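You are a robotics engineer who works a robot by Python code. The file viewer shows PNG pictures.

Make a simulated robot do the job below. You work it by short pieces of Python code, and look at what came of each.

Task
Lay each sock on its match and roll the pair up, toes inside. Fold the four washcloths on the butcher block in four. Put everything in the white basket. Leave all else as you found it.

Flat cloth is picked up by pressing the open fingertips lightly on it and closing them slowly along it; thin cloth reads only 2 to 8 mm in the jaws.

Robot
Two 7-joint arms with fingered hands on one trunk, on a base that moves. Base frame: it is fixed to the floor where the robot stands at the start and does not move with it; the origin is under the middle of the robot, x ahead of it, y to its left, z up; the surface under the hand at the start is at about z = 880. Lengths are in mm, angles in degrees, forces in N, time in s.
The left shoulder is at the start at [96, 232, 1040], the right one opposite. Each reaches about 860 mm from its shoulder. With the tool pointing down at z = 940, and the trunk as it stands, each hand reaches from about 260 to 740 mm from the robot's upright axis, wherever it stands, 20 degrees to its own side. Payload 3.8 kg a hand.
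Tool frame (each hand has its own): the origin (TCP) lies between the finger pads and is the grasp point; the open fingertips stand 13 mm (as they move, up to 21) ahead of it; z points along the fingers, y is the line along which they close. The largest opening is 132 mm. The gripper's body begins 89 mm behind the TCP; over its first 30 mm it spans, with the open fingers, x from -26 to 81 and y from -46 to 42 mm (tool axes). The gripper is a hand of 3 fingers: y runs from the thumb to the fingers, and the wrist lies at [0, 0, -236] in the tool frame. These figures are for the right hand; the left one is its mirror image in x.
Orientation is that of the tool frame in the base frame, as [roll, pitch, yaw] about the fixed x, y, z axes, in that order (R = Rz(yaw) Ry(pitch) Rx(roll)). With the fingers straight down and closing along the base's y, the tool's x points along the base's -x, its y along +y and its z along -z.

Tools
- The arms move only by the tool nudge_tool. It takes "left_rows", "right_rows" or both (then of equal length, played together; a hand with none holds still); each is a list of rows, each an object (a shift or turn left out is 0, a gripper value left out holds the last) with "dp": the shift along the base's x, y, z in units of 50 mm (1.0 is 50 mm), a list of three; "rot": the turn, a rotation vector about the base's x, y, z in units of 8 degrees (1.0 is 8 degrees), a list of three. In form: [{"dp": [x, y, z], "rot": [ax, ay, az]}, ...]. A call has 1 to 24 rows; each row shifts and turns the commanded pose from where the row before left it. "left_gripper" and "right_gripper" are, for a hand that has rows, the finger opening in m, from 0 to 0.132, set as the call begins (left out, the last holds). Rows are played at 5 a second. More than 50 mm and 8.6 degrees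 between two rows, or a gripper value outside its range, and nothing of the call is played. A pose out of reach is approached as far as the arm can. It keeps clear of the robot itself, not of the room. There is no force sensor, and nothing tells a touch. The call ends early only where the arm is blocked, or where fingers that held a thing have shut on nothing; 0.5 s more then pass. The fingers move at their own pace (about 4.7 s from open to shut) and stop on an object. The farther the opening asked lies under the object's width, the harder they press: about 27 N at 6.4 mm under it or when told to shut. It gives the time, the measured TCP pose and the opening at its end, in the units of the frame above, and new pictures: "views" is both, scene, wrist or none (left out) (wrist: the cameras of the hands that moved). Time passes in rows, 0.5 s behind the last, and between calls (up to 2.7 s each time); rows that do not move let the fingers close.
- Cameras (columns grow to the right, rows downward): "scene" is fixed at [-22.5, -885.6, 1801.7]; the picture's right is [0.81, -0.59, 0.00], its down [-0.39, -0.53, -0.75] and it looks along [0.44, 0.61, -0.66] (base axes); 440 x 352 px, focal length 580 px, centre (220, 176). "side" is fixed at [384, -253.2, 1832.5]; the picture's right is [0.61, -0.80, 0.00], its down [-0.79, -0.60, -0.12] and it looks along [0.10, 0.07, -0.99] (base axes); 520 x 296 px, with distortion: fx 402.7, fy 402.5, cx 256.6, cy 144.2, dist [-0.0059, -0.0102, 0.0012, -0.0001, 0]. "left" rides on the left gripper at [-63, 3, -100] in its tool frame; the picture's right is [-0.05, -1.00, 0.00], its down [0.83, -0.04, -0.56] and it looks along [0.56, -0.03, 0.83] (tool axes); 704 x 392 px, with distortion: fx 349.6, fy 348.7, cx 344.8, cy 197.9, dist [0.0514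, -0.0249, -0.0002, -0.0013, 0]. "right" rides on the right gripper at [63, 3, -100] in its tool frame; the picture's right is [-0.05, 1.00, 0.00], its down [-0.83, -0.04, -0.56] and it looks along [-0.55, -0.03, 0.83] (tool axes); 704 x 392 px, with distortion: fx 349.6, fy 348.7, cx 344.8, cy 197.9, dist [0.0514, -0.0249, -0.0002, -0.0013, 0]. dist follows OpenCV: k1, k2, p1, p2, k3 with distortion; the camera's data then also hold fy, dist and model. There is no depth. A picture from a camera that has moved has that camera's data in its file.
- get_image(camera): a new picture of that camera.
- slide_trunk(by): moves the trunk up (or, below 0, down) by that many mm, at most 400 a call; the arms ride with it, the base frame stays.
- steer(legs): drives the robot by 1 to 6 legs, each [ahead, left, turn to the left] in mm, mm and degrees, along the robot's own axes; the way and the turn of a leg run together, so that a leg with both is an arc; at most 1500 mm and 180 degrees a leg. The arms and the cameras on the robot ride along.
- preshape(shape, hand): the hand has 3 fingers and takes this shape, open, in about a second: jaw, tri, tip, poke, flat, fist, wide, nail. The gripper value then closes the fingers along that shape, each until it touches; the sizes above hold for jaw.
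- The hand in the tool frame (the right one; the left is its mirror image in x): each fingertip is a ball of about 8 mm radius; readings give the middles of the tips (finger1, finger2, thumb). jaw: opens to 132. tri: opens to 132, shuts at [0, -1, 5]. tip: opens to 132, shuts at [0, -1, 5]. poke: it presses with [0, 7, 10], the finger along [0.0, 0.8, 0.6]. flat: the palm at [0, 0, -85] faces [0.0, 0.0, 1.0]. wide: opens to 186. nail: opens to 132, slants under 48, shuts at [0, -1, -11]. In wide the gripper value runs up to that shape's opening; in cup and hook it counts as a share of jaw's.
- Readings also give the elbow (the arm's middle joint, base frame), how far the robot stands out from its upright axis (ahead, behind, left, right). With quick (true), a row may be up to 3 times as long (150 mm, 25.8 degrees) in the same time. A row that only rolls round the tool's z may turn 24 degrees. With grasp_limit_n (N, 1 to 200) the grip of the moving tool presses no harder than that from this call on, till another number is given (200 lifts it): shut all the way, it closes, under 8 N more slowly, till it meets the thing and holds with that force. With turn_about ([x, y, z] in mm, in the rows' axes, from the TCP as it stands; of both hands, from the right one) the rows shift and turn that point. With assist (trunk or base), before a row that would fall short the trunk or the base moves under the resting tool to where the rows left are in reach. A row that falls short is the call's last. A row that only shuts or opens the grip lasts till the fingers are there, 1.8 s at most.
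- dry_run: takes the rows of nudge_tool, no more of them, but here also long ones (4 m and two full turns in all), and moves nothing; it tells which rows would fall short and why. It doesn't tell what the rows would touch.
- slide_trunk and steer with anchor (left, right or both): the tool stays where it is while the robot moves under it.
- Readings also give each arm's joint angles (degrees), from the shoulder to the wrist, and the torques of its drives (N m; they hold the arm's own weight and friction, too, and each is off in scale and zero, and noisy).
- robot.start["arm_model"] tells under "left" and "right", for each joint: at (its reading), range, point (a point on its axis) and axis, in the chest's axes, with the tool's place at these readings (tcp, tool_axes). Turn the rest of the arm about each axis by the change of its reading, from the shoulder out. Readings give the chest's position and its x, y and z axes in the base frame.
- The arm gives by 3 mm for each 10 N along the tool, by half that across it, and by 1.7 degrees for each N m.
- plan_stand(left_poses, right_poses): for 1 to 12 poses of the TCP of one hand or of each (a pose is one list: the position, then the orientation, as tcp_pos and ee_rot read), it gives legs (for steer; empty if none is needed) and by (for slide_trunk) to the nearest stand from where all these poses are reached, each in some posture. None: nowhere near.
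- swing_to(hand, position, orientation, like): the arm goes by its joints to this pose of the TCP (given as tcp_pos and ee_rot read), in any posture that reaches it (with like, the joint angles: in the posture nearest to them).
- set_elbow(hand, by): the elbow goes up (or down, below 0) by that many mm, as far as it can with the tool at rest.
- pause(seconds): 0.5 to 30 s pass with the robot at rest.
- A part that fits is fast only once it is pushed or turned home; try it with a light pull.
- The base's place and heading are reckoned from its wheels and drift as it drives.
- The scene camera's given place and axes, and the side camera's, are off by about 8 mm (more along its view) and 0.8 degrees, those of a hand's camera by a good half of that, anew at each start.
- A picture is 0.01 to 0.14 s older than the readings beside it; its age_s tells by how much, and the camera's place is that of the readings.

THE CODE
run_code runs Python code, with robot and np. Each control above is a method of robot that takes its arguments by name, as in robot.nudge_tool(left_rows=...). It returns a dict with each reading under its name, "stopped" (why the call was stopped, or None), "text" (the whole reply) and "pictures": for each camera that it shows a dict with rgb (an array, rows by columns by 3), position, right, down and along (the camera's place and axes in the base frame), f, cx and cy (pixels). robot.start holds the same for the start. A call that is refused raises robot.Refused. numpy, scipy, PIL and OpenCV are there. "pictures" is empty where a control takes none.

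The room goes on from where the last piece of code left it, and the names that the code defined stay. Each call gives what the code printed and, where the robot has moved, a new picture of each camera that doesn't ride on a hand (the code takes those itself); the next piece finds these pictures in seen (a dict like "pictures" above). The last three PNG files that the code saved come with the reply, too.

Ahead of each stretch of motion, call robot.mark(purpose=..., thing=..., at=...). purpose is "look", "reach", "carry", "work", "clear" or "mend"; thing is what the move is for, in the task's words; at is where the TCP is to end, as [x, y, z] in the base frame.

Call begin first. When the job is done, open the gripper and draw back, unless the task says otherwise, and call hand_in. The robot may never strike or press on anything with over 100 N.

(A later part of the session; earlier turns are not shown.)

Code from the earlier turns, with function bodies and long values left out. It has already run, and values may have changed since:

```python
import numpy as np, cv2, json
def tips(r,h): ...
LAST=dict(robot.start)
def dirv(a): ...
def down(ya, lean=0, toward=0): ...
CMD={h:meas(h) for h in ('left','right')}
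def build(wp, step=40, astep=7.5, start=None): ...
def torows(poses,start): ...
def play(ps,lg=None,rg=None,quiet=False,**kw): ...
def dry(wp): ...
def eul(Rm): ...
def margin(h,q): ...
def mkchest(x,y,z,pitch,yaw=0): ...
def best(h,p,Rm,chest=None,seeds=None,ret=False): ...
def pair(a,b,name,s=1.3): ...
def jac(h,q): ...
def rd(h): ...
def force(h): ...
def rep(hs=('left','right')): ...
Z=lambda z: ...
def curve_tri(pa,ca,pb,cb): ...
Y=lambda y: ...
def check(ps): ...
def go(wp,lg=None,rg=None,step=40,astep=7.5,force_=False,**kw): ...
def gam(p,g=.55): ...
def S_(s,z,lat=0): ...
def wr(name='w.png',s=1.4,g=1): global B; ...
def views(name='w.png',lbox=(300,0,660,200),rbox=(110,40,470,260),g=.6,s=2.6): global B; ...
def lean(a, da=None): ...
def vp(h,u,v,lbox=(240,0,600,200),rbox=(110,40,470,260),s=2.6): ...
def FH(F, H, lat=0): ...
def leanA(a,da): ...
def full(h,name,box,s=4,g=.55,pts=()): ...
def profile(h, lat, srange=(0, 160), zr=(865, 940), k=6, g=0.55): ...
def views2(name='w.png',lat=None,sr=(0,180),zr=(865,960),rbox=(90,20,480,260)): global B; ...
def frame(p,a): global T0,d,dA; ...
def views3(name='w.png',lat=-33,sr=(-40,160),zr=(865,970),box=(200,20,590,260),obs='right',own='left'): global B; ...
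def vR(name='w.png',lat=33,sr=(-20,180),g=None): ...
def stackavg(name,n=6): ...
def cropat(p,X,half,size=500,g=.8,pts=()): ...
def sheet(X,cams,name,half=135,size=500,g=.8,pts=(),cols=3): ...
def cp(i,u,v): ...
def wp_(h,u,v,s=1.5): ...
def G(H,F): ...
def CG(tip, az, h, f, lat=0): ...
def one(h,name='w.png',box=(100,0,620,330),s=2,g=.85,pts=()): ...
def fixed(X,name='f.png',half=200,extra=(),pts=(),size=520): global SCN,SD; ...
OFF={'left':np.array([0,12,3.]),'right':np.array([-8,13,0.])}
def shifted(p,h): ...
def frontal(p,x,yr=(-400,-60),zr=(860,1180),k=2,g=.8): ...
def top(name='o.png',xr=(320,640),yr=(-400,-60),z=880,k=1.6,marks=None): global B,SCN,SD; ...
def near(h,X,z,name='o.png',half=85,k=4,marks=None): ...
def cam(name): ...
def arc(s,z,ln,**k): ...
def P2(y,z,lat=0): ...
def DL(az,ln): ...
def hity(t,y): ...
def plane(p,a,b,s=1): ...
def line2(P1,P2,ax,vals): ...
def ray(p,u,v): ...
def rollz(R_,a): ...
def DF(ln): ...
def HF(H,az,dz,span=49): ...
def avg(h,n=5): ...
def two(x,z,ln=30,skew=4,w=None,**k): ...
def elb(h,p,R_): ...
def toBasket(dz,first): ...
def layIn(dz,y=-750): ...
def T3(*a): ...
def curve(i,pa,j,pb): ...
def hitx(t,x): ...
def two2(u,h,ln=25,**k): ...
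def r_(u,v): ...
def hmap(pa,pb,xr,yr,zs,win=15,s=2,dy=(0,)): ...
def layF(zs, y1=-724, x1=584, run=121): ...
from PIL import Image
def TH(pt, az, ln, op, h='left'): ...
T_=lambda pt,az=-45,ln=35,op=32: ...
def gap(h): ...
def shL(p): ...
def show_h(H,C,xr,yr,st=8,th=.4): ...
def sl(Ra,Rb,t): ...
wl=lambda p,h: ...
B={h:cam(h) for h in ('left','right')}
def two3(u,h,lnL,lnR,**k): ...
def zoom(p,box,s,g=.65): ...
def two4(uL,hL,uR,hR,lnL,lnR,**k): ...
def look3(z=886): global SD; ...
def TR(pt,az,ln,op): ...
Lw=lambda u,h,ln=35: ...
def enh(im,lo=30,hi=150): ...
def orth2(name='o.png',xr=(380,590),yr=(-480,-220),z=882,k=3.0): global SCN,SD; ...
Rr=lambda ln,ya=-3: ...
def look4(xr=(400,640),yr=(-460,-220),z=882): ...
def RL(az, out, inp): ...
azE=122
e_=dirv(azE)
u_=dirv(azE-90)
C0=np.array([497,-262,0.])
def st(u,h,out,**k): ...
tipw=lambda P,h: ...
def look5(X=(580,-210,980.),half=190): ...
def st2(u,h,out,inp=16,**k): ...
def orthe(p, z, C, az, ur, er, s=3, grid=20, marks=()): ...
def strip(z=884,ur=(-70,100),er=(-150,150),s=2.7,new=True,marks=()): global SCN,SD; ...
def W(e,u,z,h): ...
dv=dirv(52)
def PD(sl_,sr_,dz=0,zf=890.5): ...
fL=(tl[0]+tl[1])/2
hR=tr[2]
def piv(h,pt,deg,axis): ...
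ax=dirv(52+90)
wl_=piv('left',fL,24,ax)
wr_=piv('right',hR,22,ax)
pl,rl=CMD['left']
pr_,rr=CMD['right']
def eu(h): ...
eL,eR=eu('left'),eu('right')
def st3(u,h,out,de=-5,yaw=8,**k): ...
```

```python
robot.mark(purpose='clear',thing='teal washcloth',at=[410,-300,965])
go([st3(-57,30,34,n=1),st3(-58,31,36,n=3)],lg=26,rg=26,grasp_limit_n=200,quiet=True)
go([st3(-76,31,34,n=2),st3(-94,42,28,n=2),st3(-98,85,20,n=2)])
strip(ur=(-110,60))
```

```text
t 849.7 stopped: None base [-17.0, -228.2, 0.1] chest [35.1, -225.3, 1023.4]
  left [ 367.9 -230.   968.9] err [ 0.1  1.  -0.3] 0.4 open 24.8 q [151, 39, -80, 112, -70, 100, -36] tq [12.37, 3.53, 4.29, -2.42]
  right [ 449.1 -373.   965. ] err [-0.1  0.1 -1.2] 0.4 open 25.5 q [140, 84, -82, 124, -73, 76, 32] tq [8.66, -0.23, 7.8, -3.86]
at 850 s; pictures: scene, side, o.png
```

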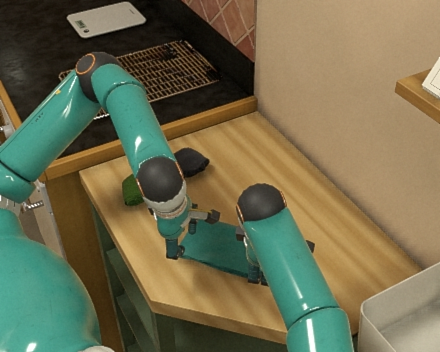

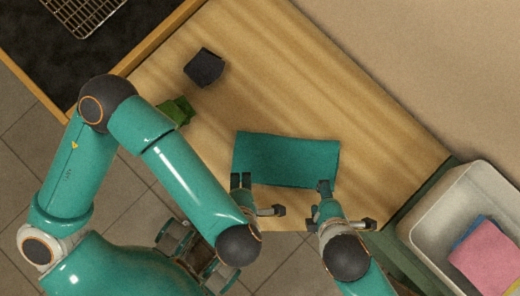

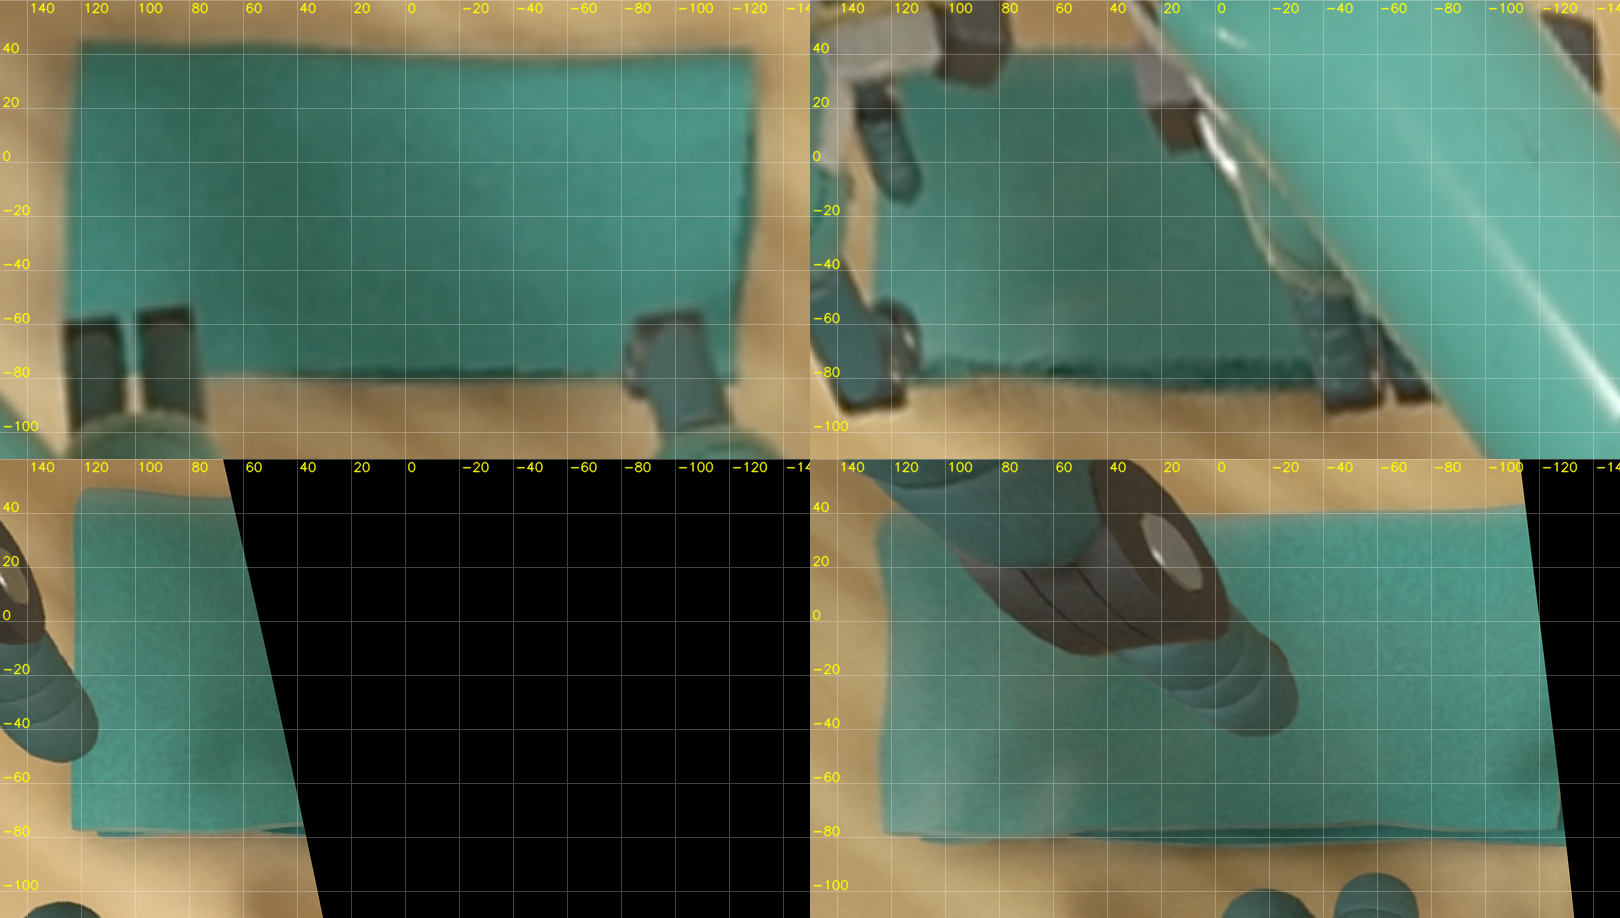

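```python
um=-19
Wp=lambda e,u,z:C0+e*e_+u*u_+Z(z)+OFF['right']
(Pg,Rg),op=G(Wp(-137,um,884.8),Wp(-87,um,889.5));print(Pg,op)
def pg(e,h,ln,u=um,az=None):
    az=azE if az is None else az
    R=DL(az,ln);return (Wp(e,u,877+h)-4.5*R[:,2],R)
for P in ((Pg,Rg),pg(-60,90,0),pg(0,112,-10),pg(60,88,-22),pg(100,30,-34),pg(135,45,-30)):
    elb('right',*P)
```

```text
[ 531.93362233 -353.56267665  891.72383723] 34.22041417591058
right [ 532. -354.  892.] q [134.  62. -90.  90. -67.  85. 113.] minmargin 30.0 err 0.0 elbow [ 353. -603. 1134.]
right [ 505. -310.  972.] q [144.  56. -89.  90. -64.  93. 122.] minmargin 22.0 err 0.0 elbow [ 350. -564. 1181.]
right [ 472. -258.  993.] q [151.  46. -89.  91. -65.  97. 133.] minmargin 18.0 err 0.0 elbow [ 350. -505. 1210.]
right [ 440. -207.  969.] q [155.  32. -93.  91. -68.  98. 144.] minmargin 15.0 err 0.0 elbow [ 346. -425. 1220.]
right [ 419. -172.  911.] q [ 156.   17. -100.   89.  -70.   98.  152.] minmargin 14.0 err 0.0 elbow [ 335. -343. 1202.]
right [ 400. -143.  926.] q [157.  15. -96.  85. -68.  99. 152.] minmargin 13.0 err 0.0 elbow [ 328. -332. 1205.]
at 850 s; pictures: none, as the robot has not moved
```

```python
wp=[{'left':((395,-150,1020),down(25,24,12)),'right':((480,-372,972),down(185,10,32)),'n':3},
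    {'left':((420,-30,1055),down(12,30,0)),'right':((518,-362,955),down(145,4,60)),'n':4},
    {'left':((400,165,1095),down(25,38,25)),'right':(Pg+Z(28),Rg),'n':5}]
robot.mark(purpose='reach',thing='teal washcloth',at=list(Pg.round()))
go(wp,rg=op,astep=11,quick=True,grasp_limit_n=200)
strip(ur=(-110,60),er=(-170,130),marks=[Wp(-137,um,0)-OFF['right'],Wp(-87,um+12,0)-OFF['right'],Wp(-87,um-12,0)-OFF['right']])
```

```text
t 853.0 stopped: None base [-17.0, -228.2, 0.1] chest [35.4, -225.1, 1022.5]
  left [ 399.7  166.7 1094.8] err [-0.3  1.7 -0.2] 0.3 open 24.8 q [142, 113, -61, 129, -84, 107, -112] tq [4.5, -2.75, 3.23, -2.93]
  right [ 531.5 -353.4  917.9] err [-0.4  0.2 -1.8] 0.3 open 33.0 q [140, 62, -95, 88, -62, 85, 112] tq [12.37, 1.86, 8.5, -2.56]
at 853 s; pictures: scene, side, o.png
```

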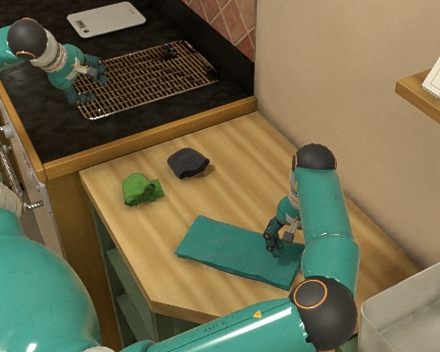

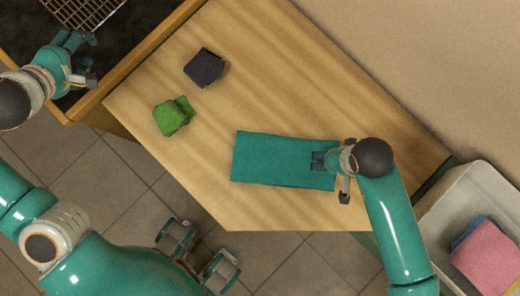

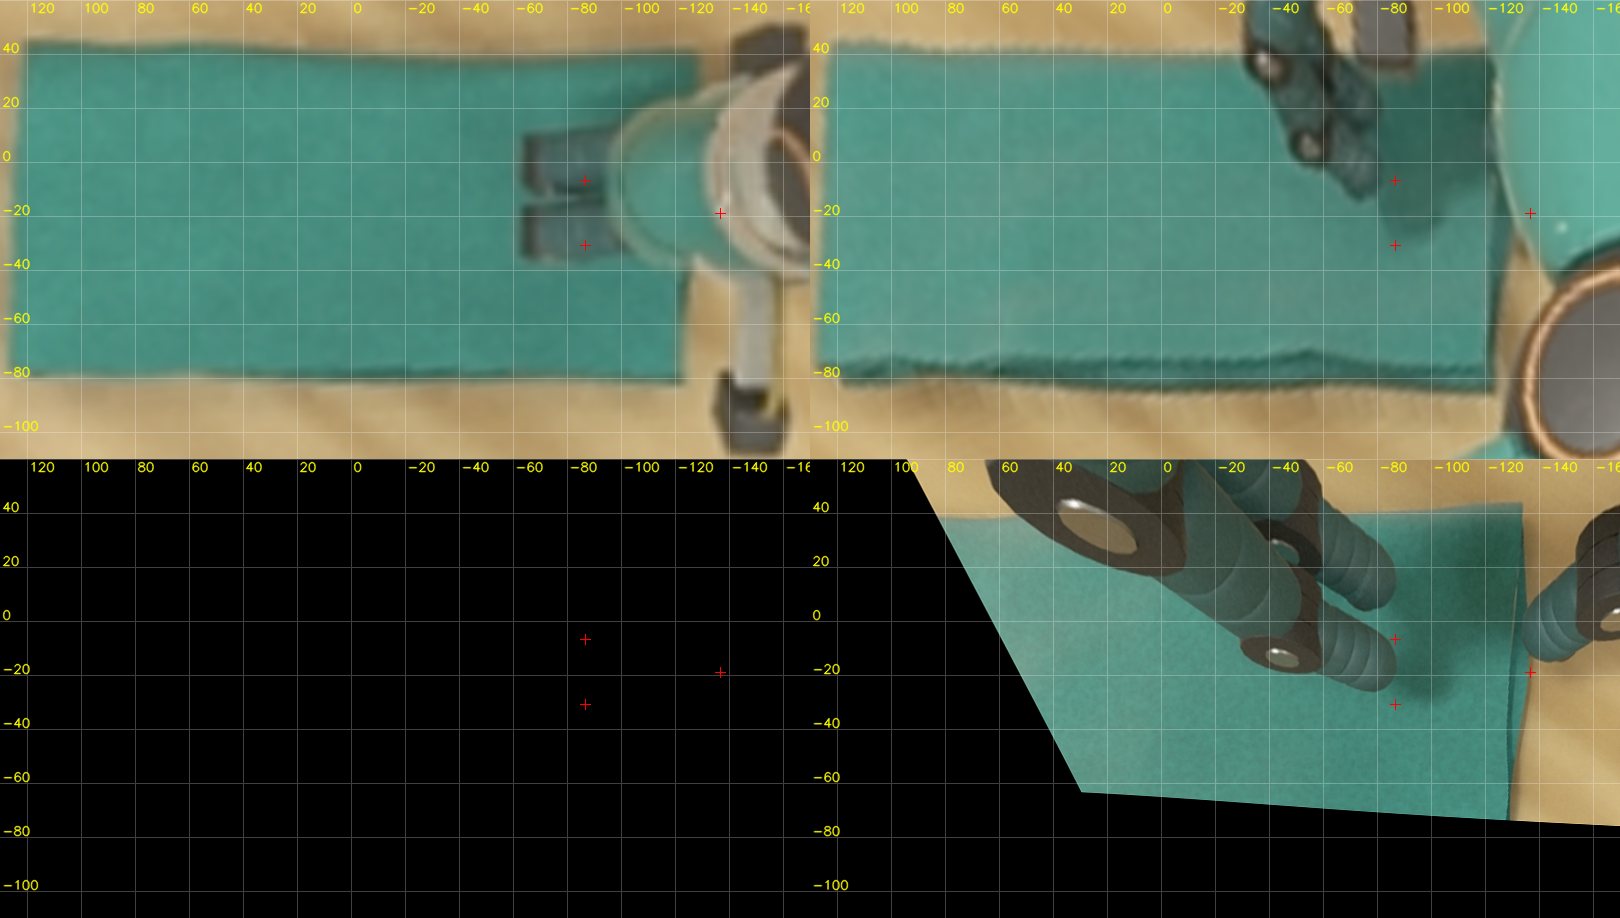

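```python
(Pg,Rg),op=G(Wp(-145,um,884.8),Wp(-95,um,889.5))
go([{'right':(Pg+Z(7),Rg),'n':1},{'right':(Pg,Rg),'n':2}],quiet=True)
go([{'right':(Pg-4*e_,Rg),'n':3},{'right':(Pg-4*e_+Z(1),Rg),'n':4}],rg=0,grasp_limit_n=25)
print(gap('right'))
B['right']=avg('right',3);z1=zoom(B['right'],(130,0,560,330),1.8)
robot.mark(purpose='work',thing='teal washcloth',at=list(pg(-105,50,4)[0].round()))
go([{'right':(Pg+Z(14),Rg),'n':2},{'right':pg(-108,50,4),'n':2}])
print(gap('right'))
fixed(Wp(-90,um,900)-OFF['right'],half=120,size=560)
B['right']=avg('right',3);Image.fromarray(np.hstack([z1,zoom(B['right'],(130,0,560,330),1.8)])).save('z1.png')
```

```text
t 855.6 stopped: None base [-17.0, -228.2, 0.1] chest [35.0, -224.9, 1022.2]
  left [ 399.1  166.4 1094.8] err [-0.9  1.4 -0.2] 0.3 open 24.8 q [142, 113, -61, 129, -84, 107, -111] tq [4.99, -2.95, 3.28, -2.97]
  right [ 537.9 -362.6  893.6] err [-0.4  1.1  0.9] 0.3 open 0.0 q [138, 62, -97, 89, -63, 82, 110] tq [10.19, 1.71, 5.72, -2.24]
18.14915031378639
t 857.1 stopped: None base [-17.0, -228.2, 0.1] chest [35.5, -225.1, 1022.2]
  left [ 399.6  166.1 1094.9] err [-0.4  1.1 -0.1] 0.3 open 24.8 q [142, 113, -61, 129, -84, 107, -111] tq [4.92, -2.51, 3.33, -2.9]
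  right [ 530.3 -349.8  929.9] err [ 0.   1.1 -1.6] 0.2 open 0.0 q [142, 61, -96, 89, -62, 86, 113] tq [12.56, 1.59, 8.51, -2.9]
17.19766397968027
at 857 s; pictures: scene, side, f.png, z1.png
```

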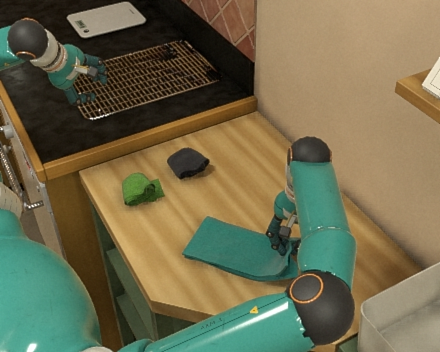

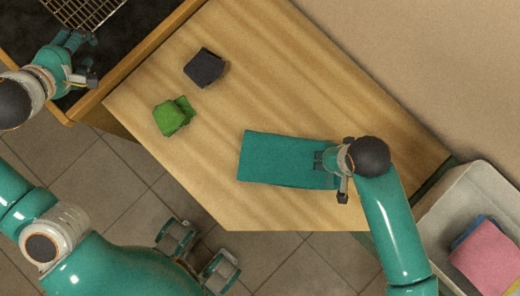

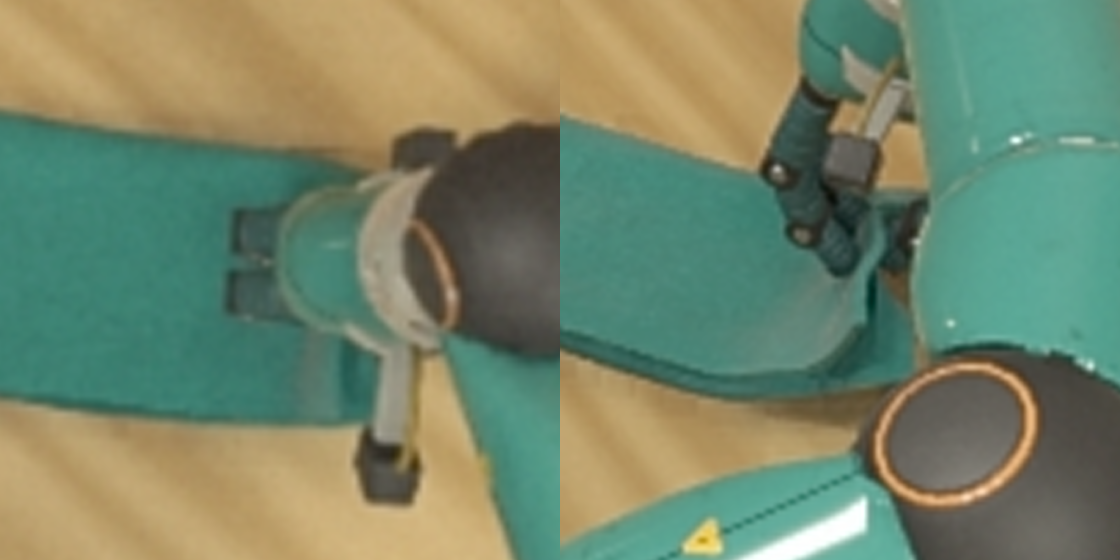

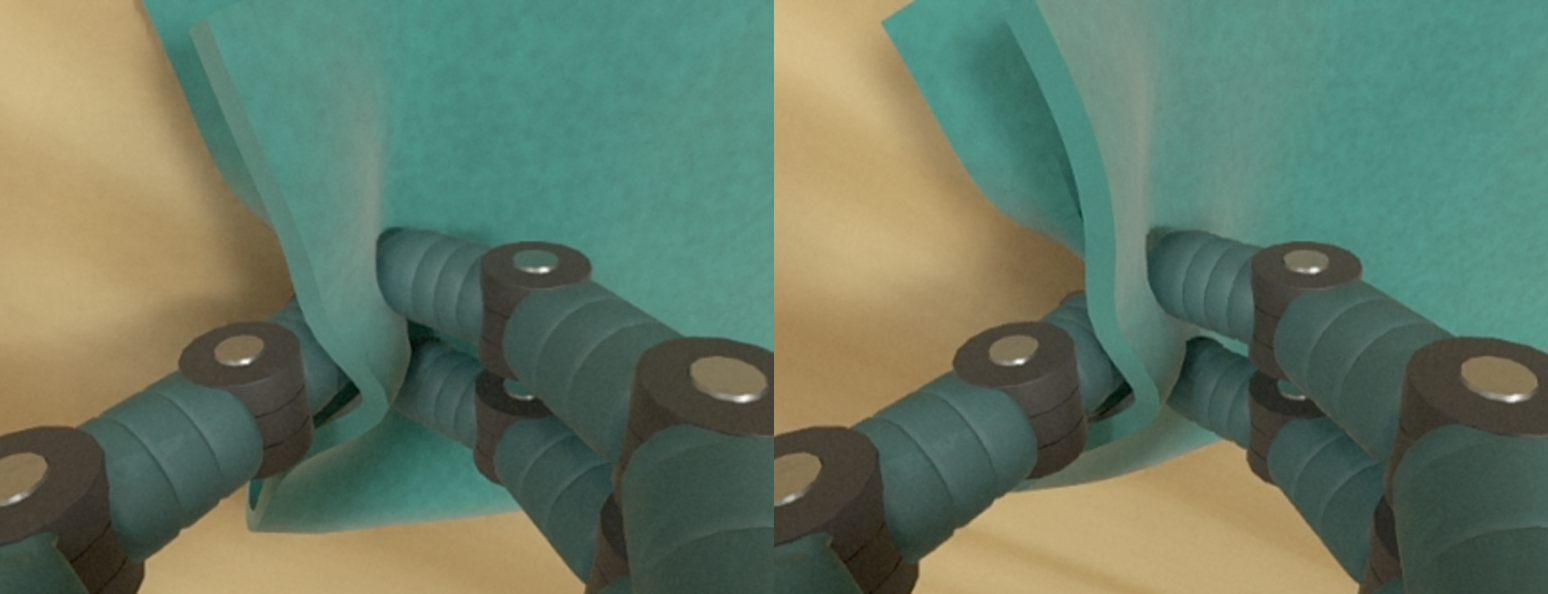

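```python
strip(ur=(-110,60),er=(-170,130));print(eu('right'))
```

```text
[-105.69607256  -18.61961451  924.7567831 ]
at 857 s; pictures: o.png
```

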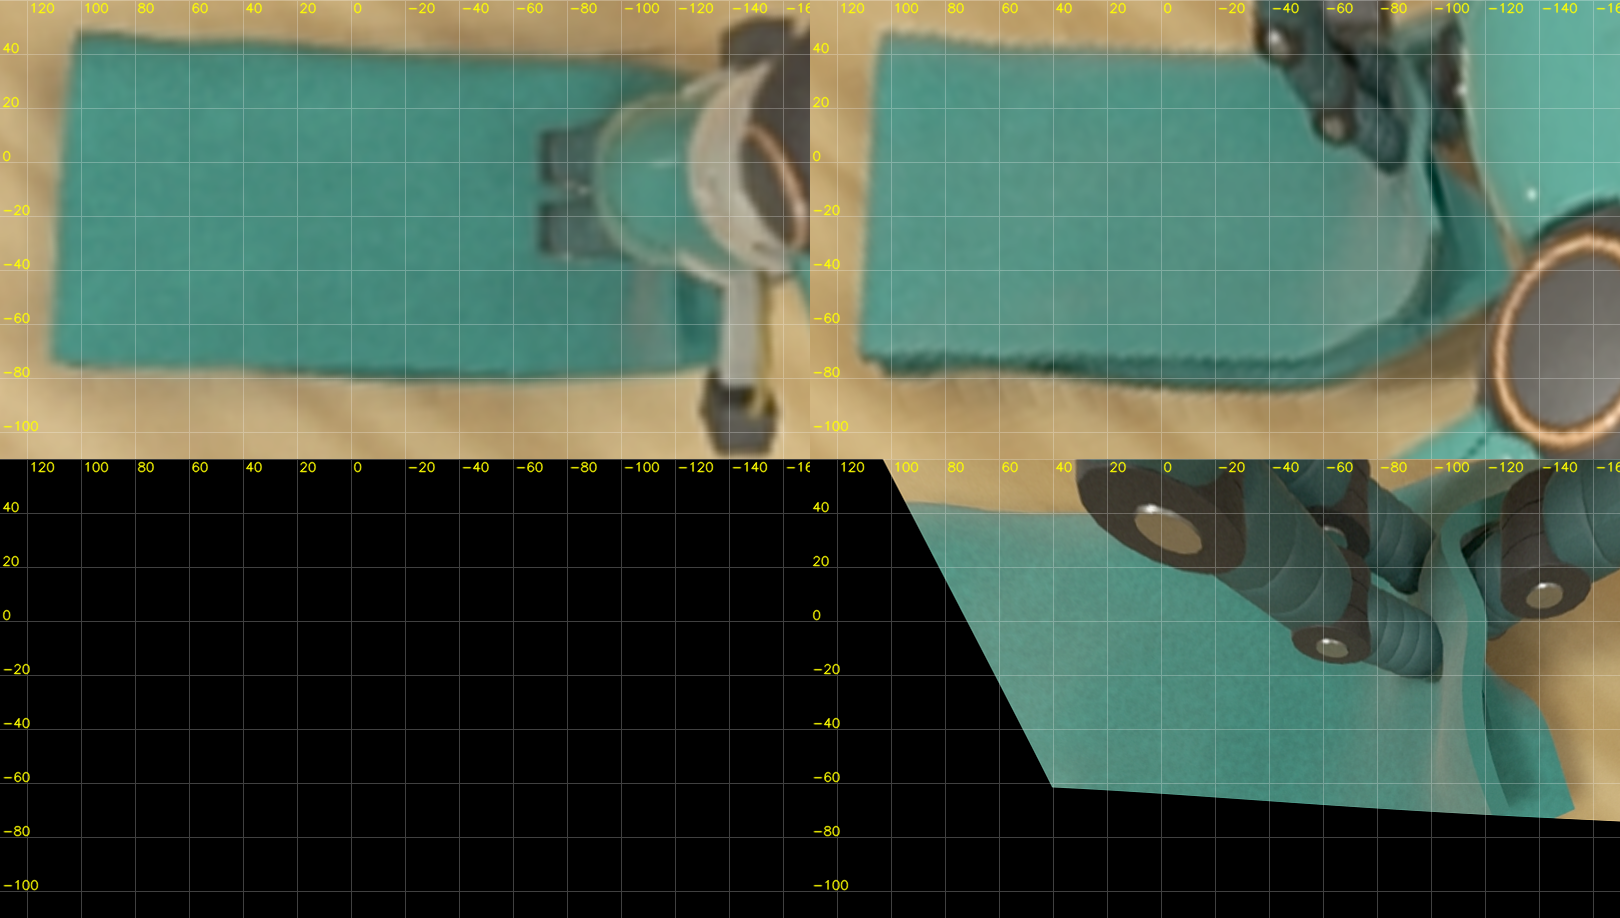

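```python
wp=[{'right':pg(-78,88,0,-18,121),'n':3},{'right':pg(-24,108,-8,-17,120),'n':3},{'right':pg(30,94,-18,-16,119),'n':3},{'right':pg(62,64,-27,-15,119),'n':2},{'right':pg(74,42,-33,-14,119),'n':2}]
robot.mark(purpose='work',thing='teal washcloth',at=list(wp[-1]['right'][0].round()))
go(wp)
print(gap('right'))
strip(z=888,ur=(-110,70),er=(-80,170),s=3)
Image.fromarray(zoom(B['right'],(0,0,704,392),1.6)).save('z1.png')
```

```text
t 860.1 stopped: None base [-17.0, -228.2, 0.1] chest [35.3, -225.1, 1022.8]
  left [ 399.6  166.1 1094.9] err [-0.4  1.1 -0.1] 0.3 open 24.8 q [142, 113, -61, 129, -84, 107, -111] tq [4.86, -2.19, 3.42, -3.01]
  right [ 437.  -190.9  921.3] err [ 0.3  0.6 -1.5] 0.4 open 0.0 q [157, 21, -103, 88, -68, 96, 150] tq [11.25, 4.93, 6.44, -4.26]
16.542280399703635
at 860 s; pictures: scene, side, o.png, z1.png
```

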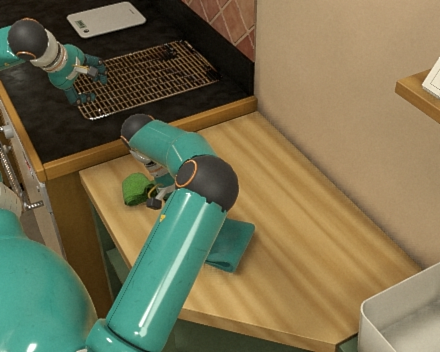

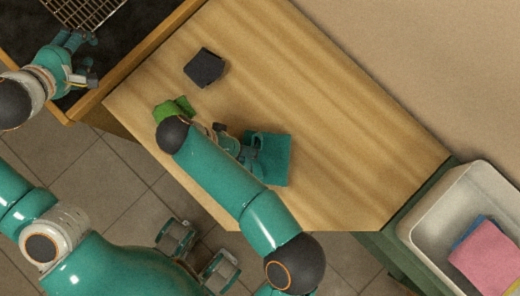

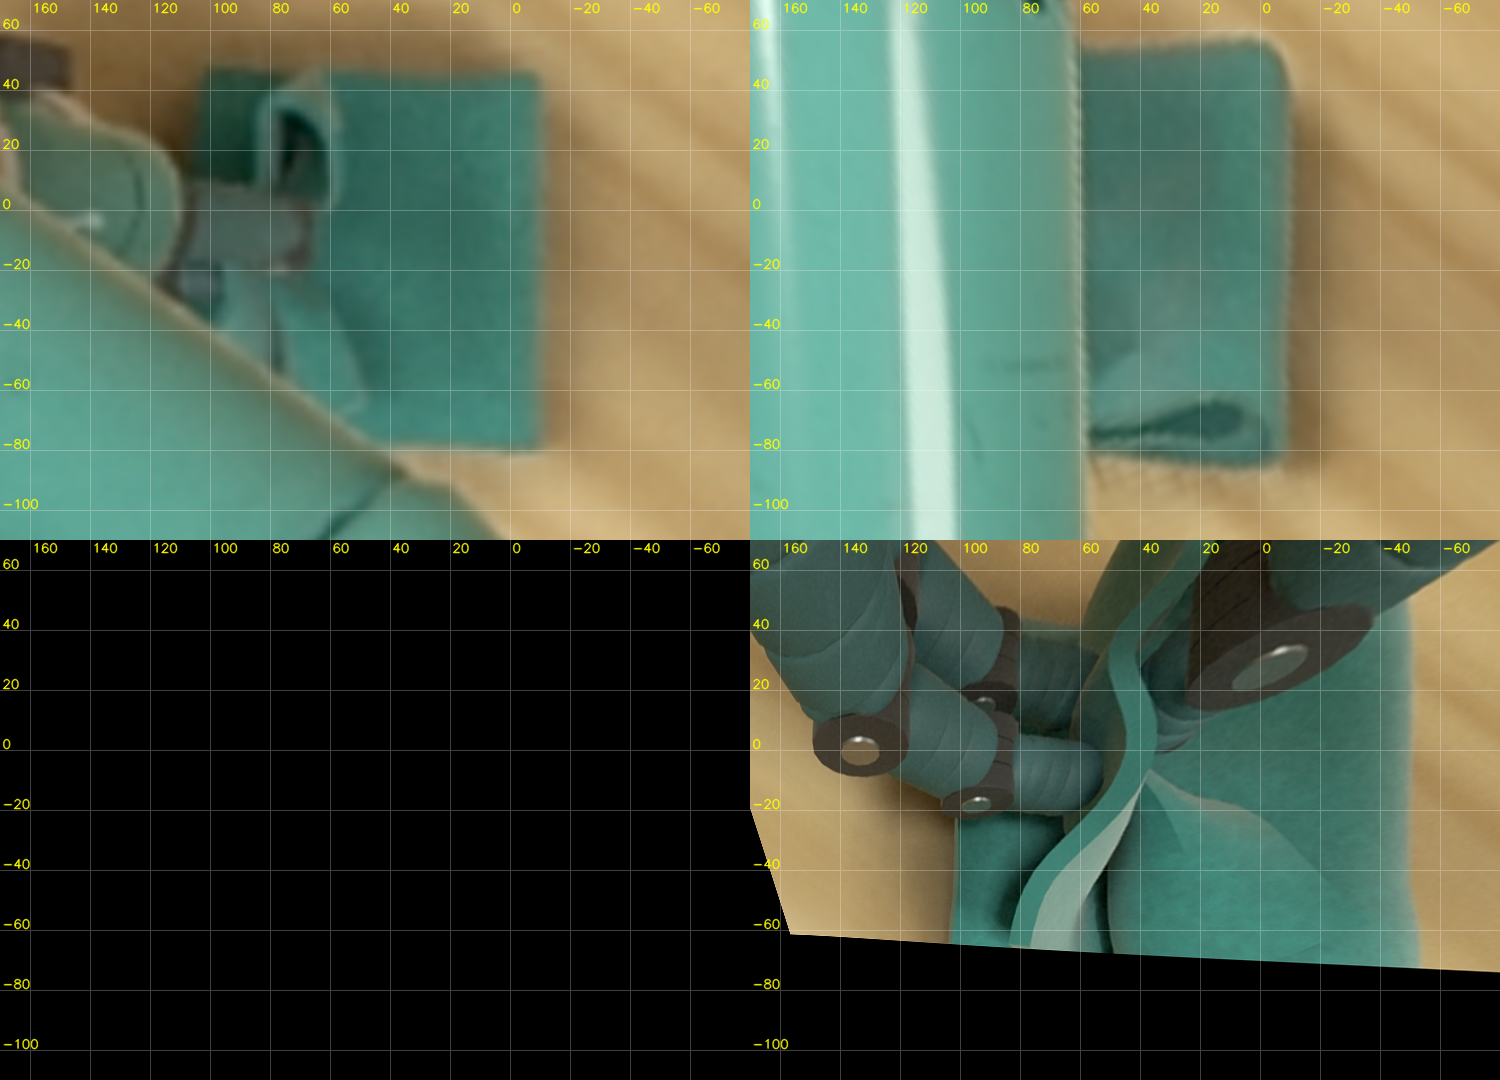

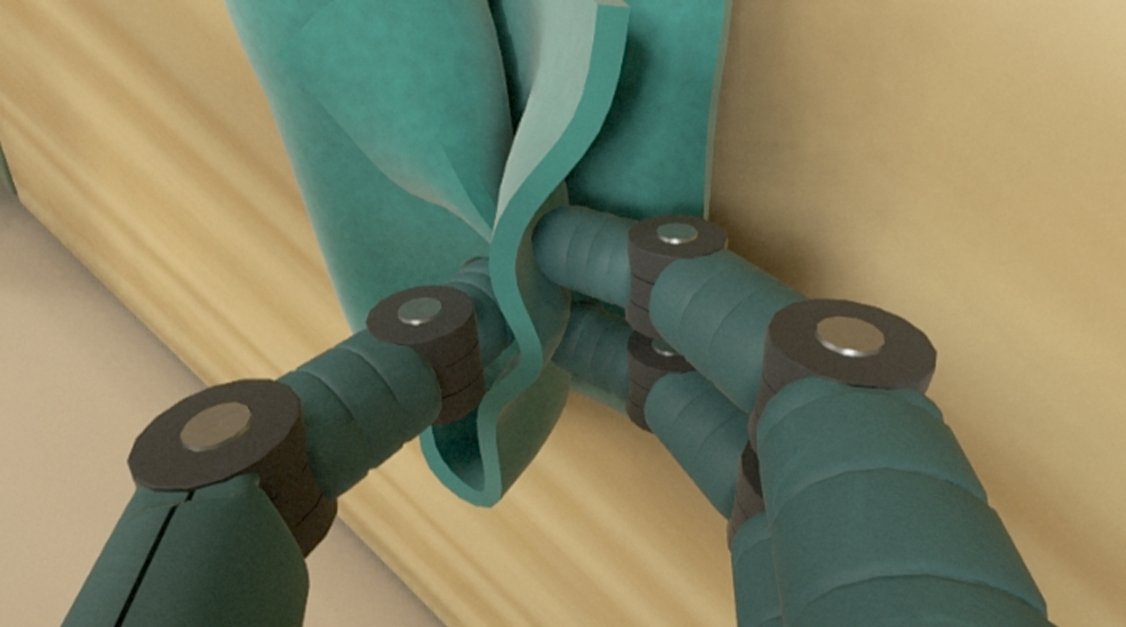

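```python
go([{'right':pg(52,66,-30,-14,119),'n':2},{'right':pg(46,56,-34,-14,119),'n':2},{'right':pg(58,40,-36,-14,119),'n':2}])
print(gap('right'))
strip(z=888,ur=(-110,70),er=(-80,170),s=3)
```

```text
t 861.8 stopped: None base [-17.0, -228.2, 0.1] chest [35.3, -225.2, 1022.8]
  left [ 399.6  166.1 1094.9] err [-0.4  1.1 -0.1] 0.3 open 24.8 q [142, 113, -61, 129, -84, 107, -111] tq [4.89, -2.55, 3.32, -2.84]
  right [ 445.  -205.   919.7] err [-0.1 -0.1 -0.9] 0.3 open 0.0 q [157, 21, -104, 89, -70, 98, 150] tq [11.9, 5.01, 6.46, -4.22]
16.54484066353717
at 862 s; pictures: scene, side, o.png
```

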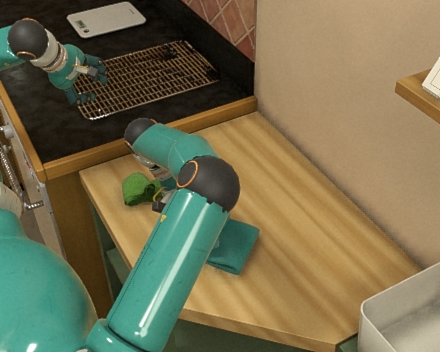

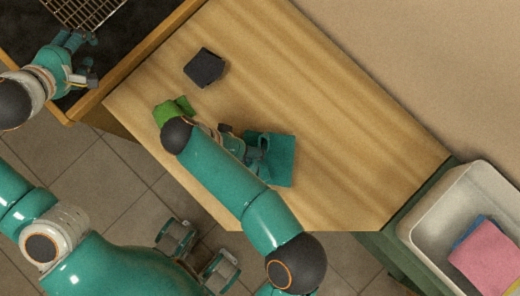

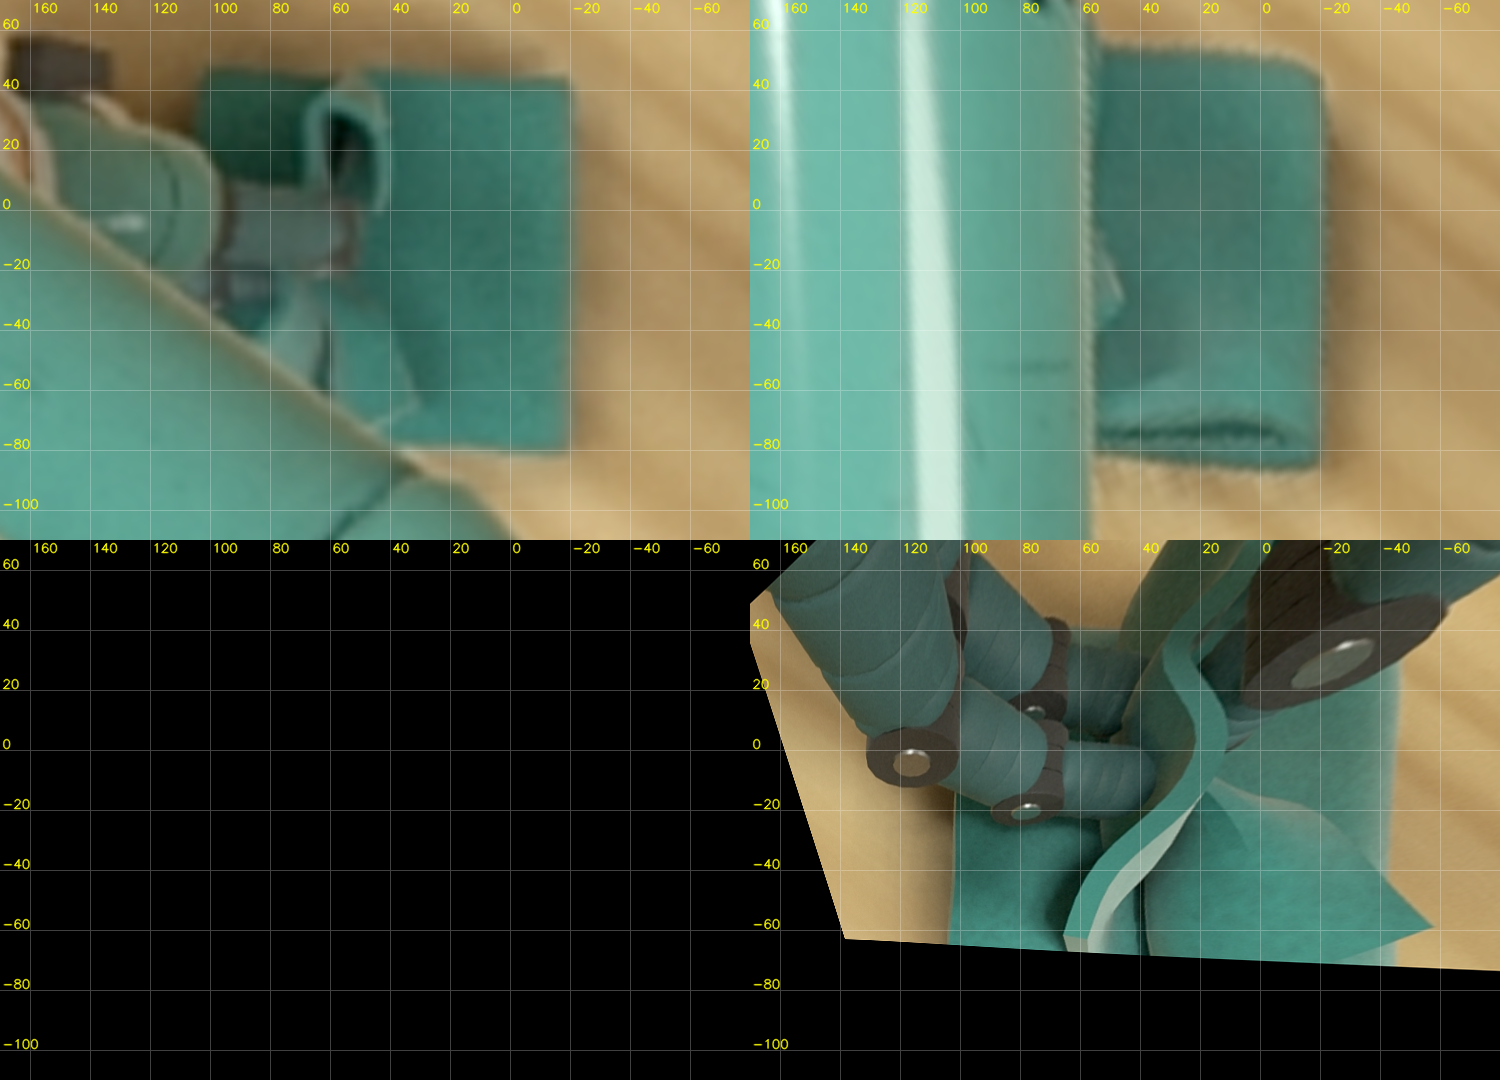

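```python
robot.mark(purpose='clear',thing='teal washcloth',at=list(pg(112,40,-30,-14,119)[0].round()))
go([{'right':pg(60,36,-36,-14,119),'n':1},{'right':pg(62,36,-36,-14,119),'n':3}],rg=30,grasp_limit_n=200,quiet=True)
go([{'right':pg(84,35,-35,-14,119),'n':2},{'right':pg(104,35,-32,-14,119),'n':2}])
strip(z=890,ur=(-110,70),er=(-80,170),s=3)
Image.fromarray(zoom(B['right'],(0,0,704,392),1.6)).save('z1.png')
```

```text
t 864.6 stopped: None base [-17.0, -228.2, 0.1] chest [35.3, -225.1, 1022.8]
  left [ 399.6  166.1 1094.8] err [-0.4  1.1 -0.2] 0.3 open 24.8 q [142, 113, -61, 129, -84, 107, -111] tq [4.87, -2.39, 3.39, -2.9]
  right [ 420.1 -165.9  914.9] err [-0.8  0.2 -0.9] 0.2 open 26.9 q [157, 17, -101, 86, -67, 97, 152] tq [10.86, 5.21, 6.27, -4.52]
at 865 s; pictures: scene, side, o.png, z1.png
```

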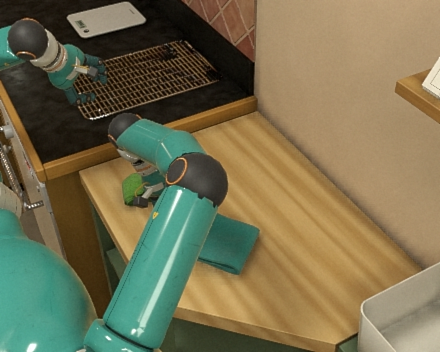

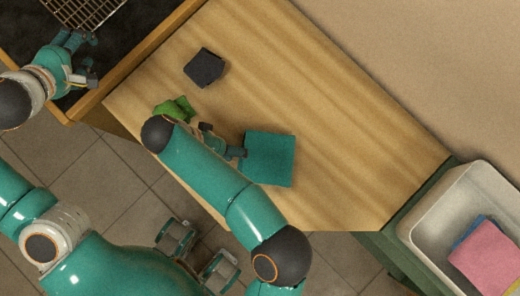

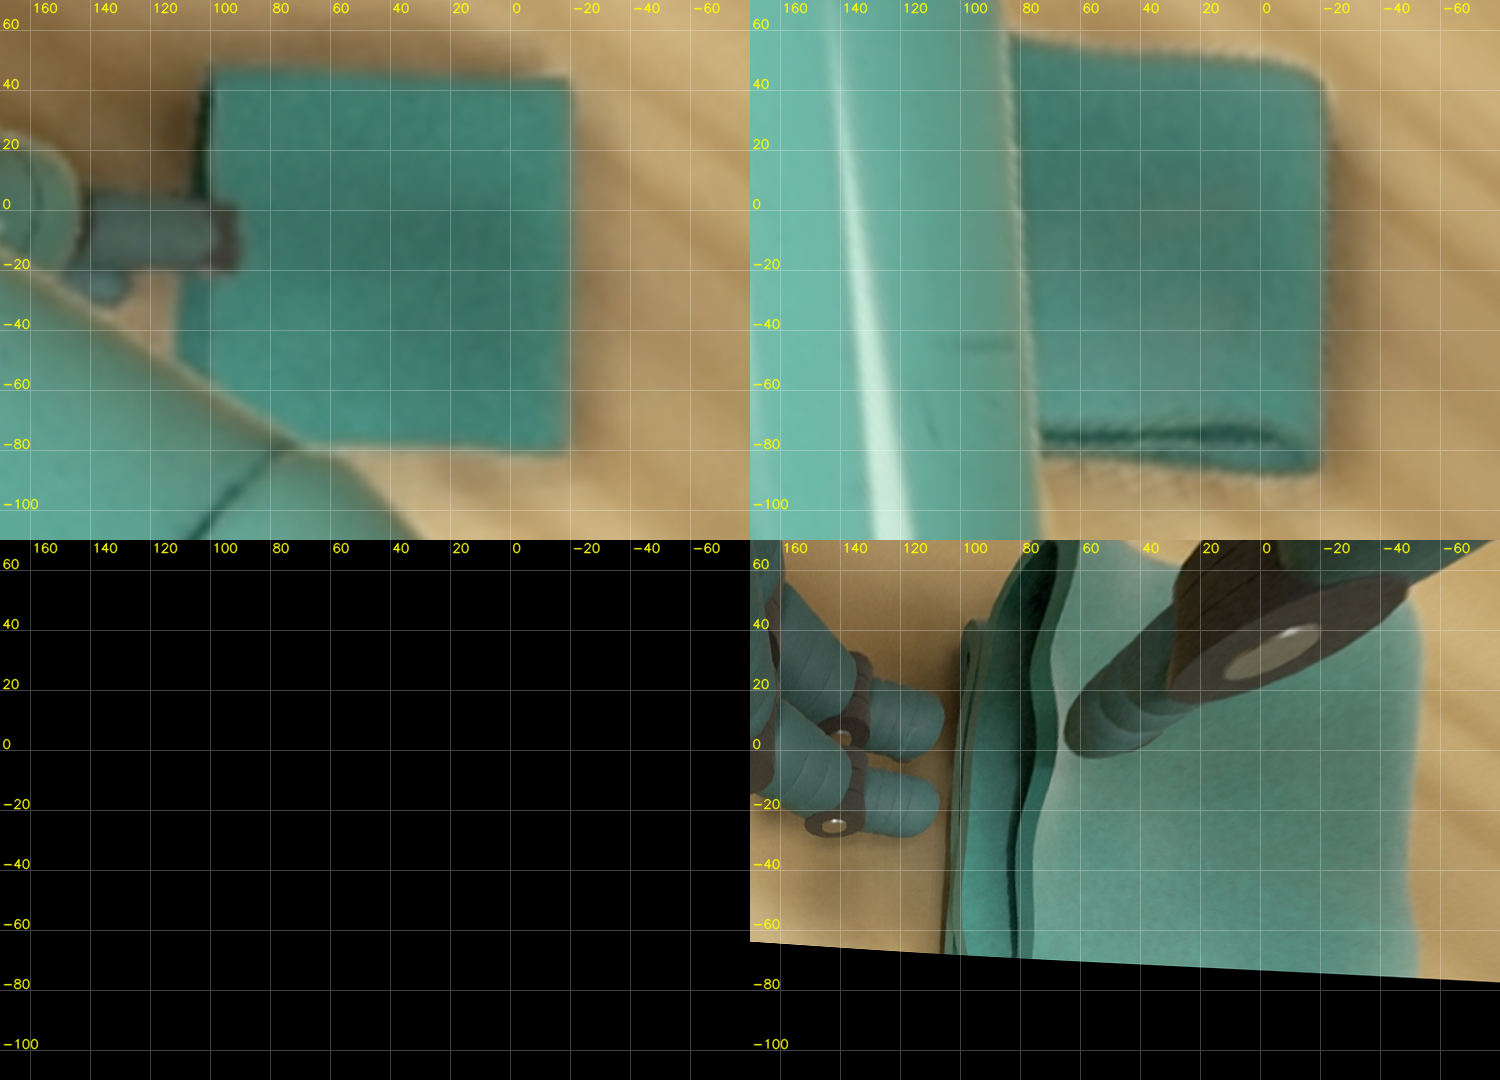

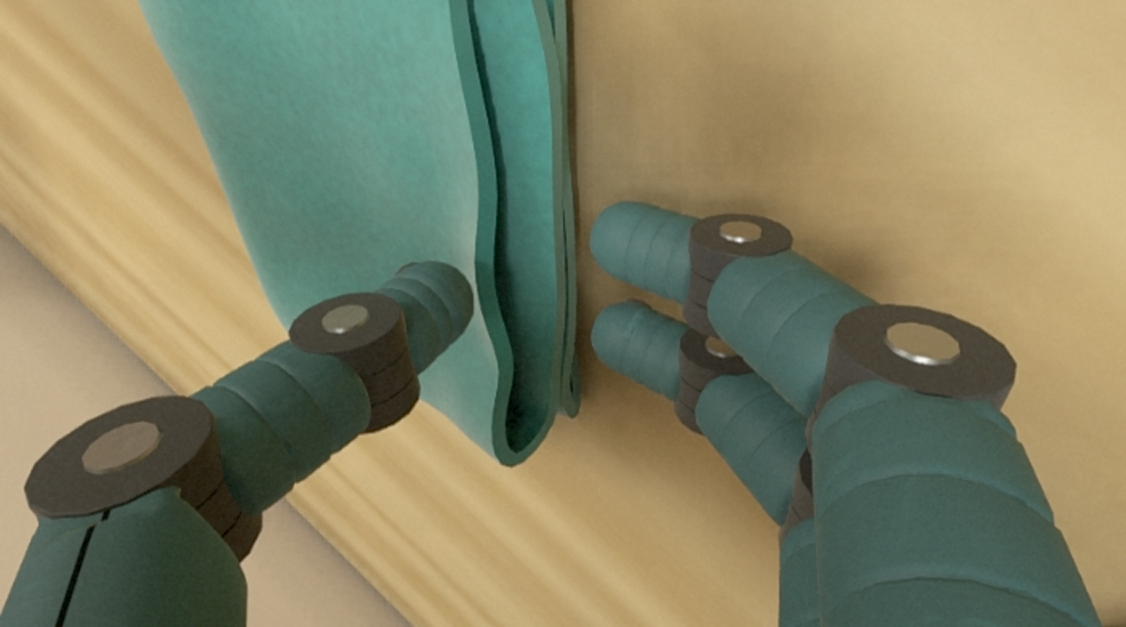

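```python
azS=121
sp=Wp(-25,-19,0)
(Pg,Rg),op=G(sp-12*dirv(azS)+Z(884.8),sp+42*dirv(azS)+Z(895.5));print(Pg,op)
elb('right',Pg,Rg)
robot.mark(purpose='reach',thing='teal washcloth',at=list(Pg.round()))
go([{'right':pg(108,62,-26,-14,119),'n':2},{'right':pg(50,72,-8,-17,120),'n':3},{'right':(Pg+Z(44),Rg),'n':3}],rg=op,grasp_limit_n=200)
strip(z=888,ur=(-110,70),er=(-80,150),s=3,marks=[sp-OFF['right']])
```

```text
[ 478.35476498 -267.3210701   894.7585472 ] 39.04988646673124
right [ 478. -267.  895.] q [133.  56. -85.  97. -64.  81. 127.] minmargin 34.0 err 0.0 elbow [ 368. -574. 1130.]
t 866.7 stopped: None base [-17.0, -228.2, 0.1] chest [35.1, -224.9, 1023.6]
  left [ 399.6  166.5 1094.8] err [-0.4  1.5 -0.2] 0.3 open 24.8 q [142, 113, -61, 129, -84, 107, -111] tq [4.65, -2.97, 3.31, -2.9]
  right [ 478.  -267.6  937.7] err [-0.4 -0.3 -1.1] 0.4 open 38.1 q [141, 56, -90, 94, -57, 82, 124] tq [12.62, 1.57, 9.05, -2.53]
at 867 s; pictures: scene, side, o.png
```

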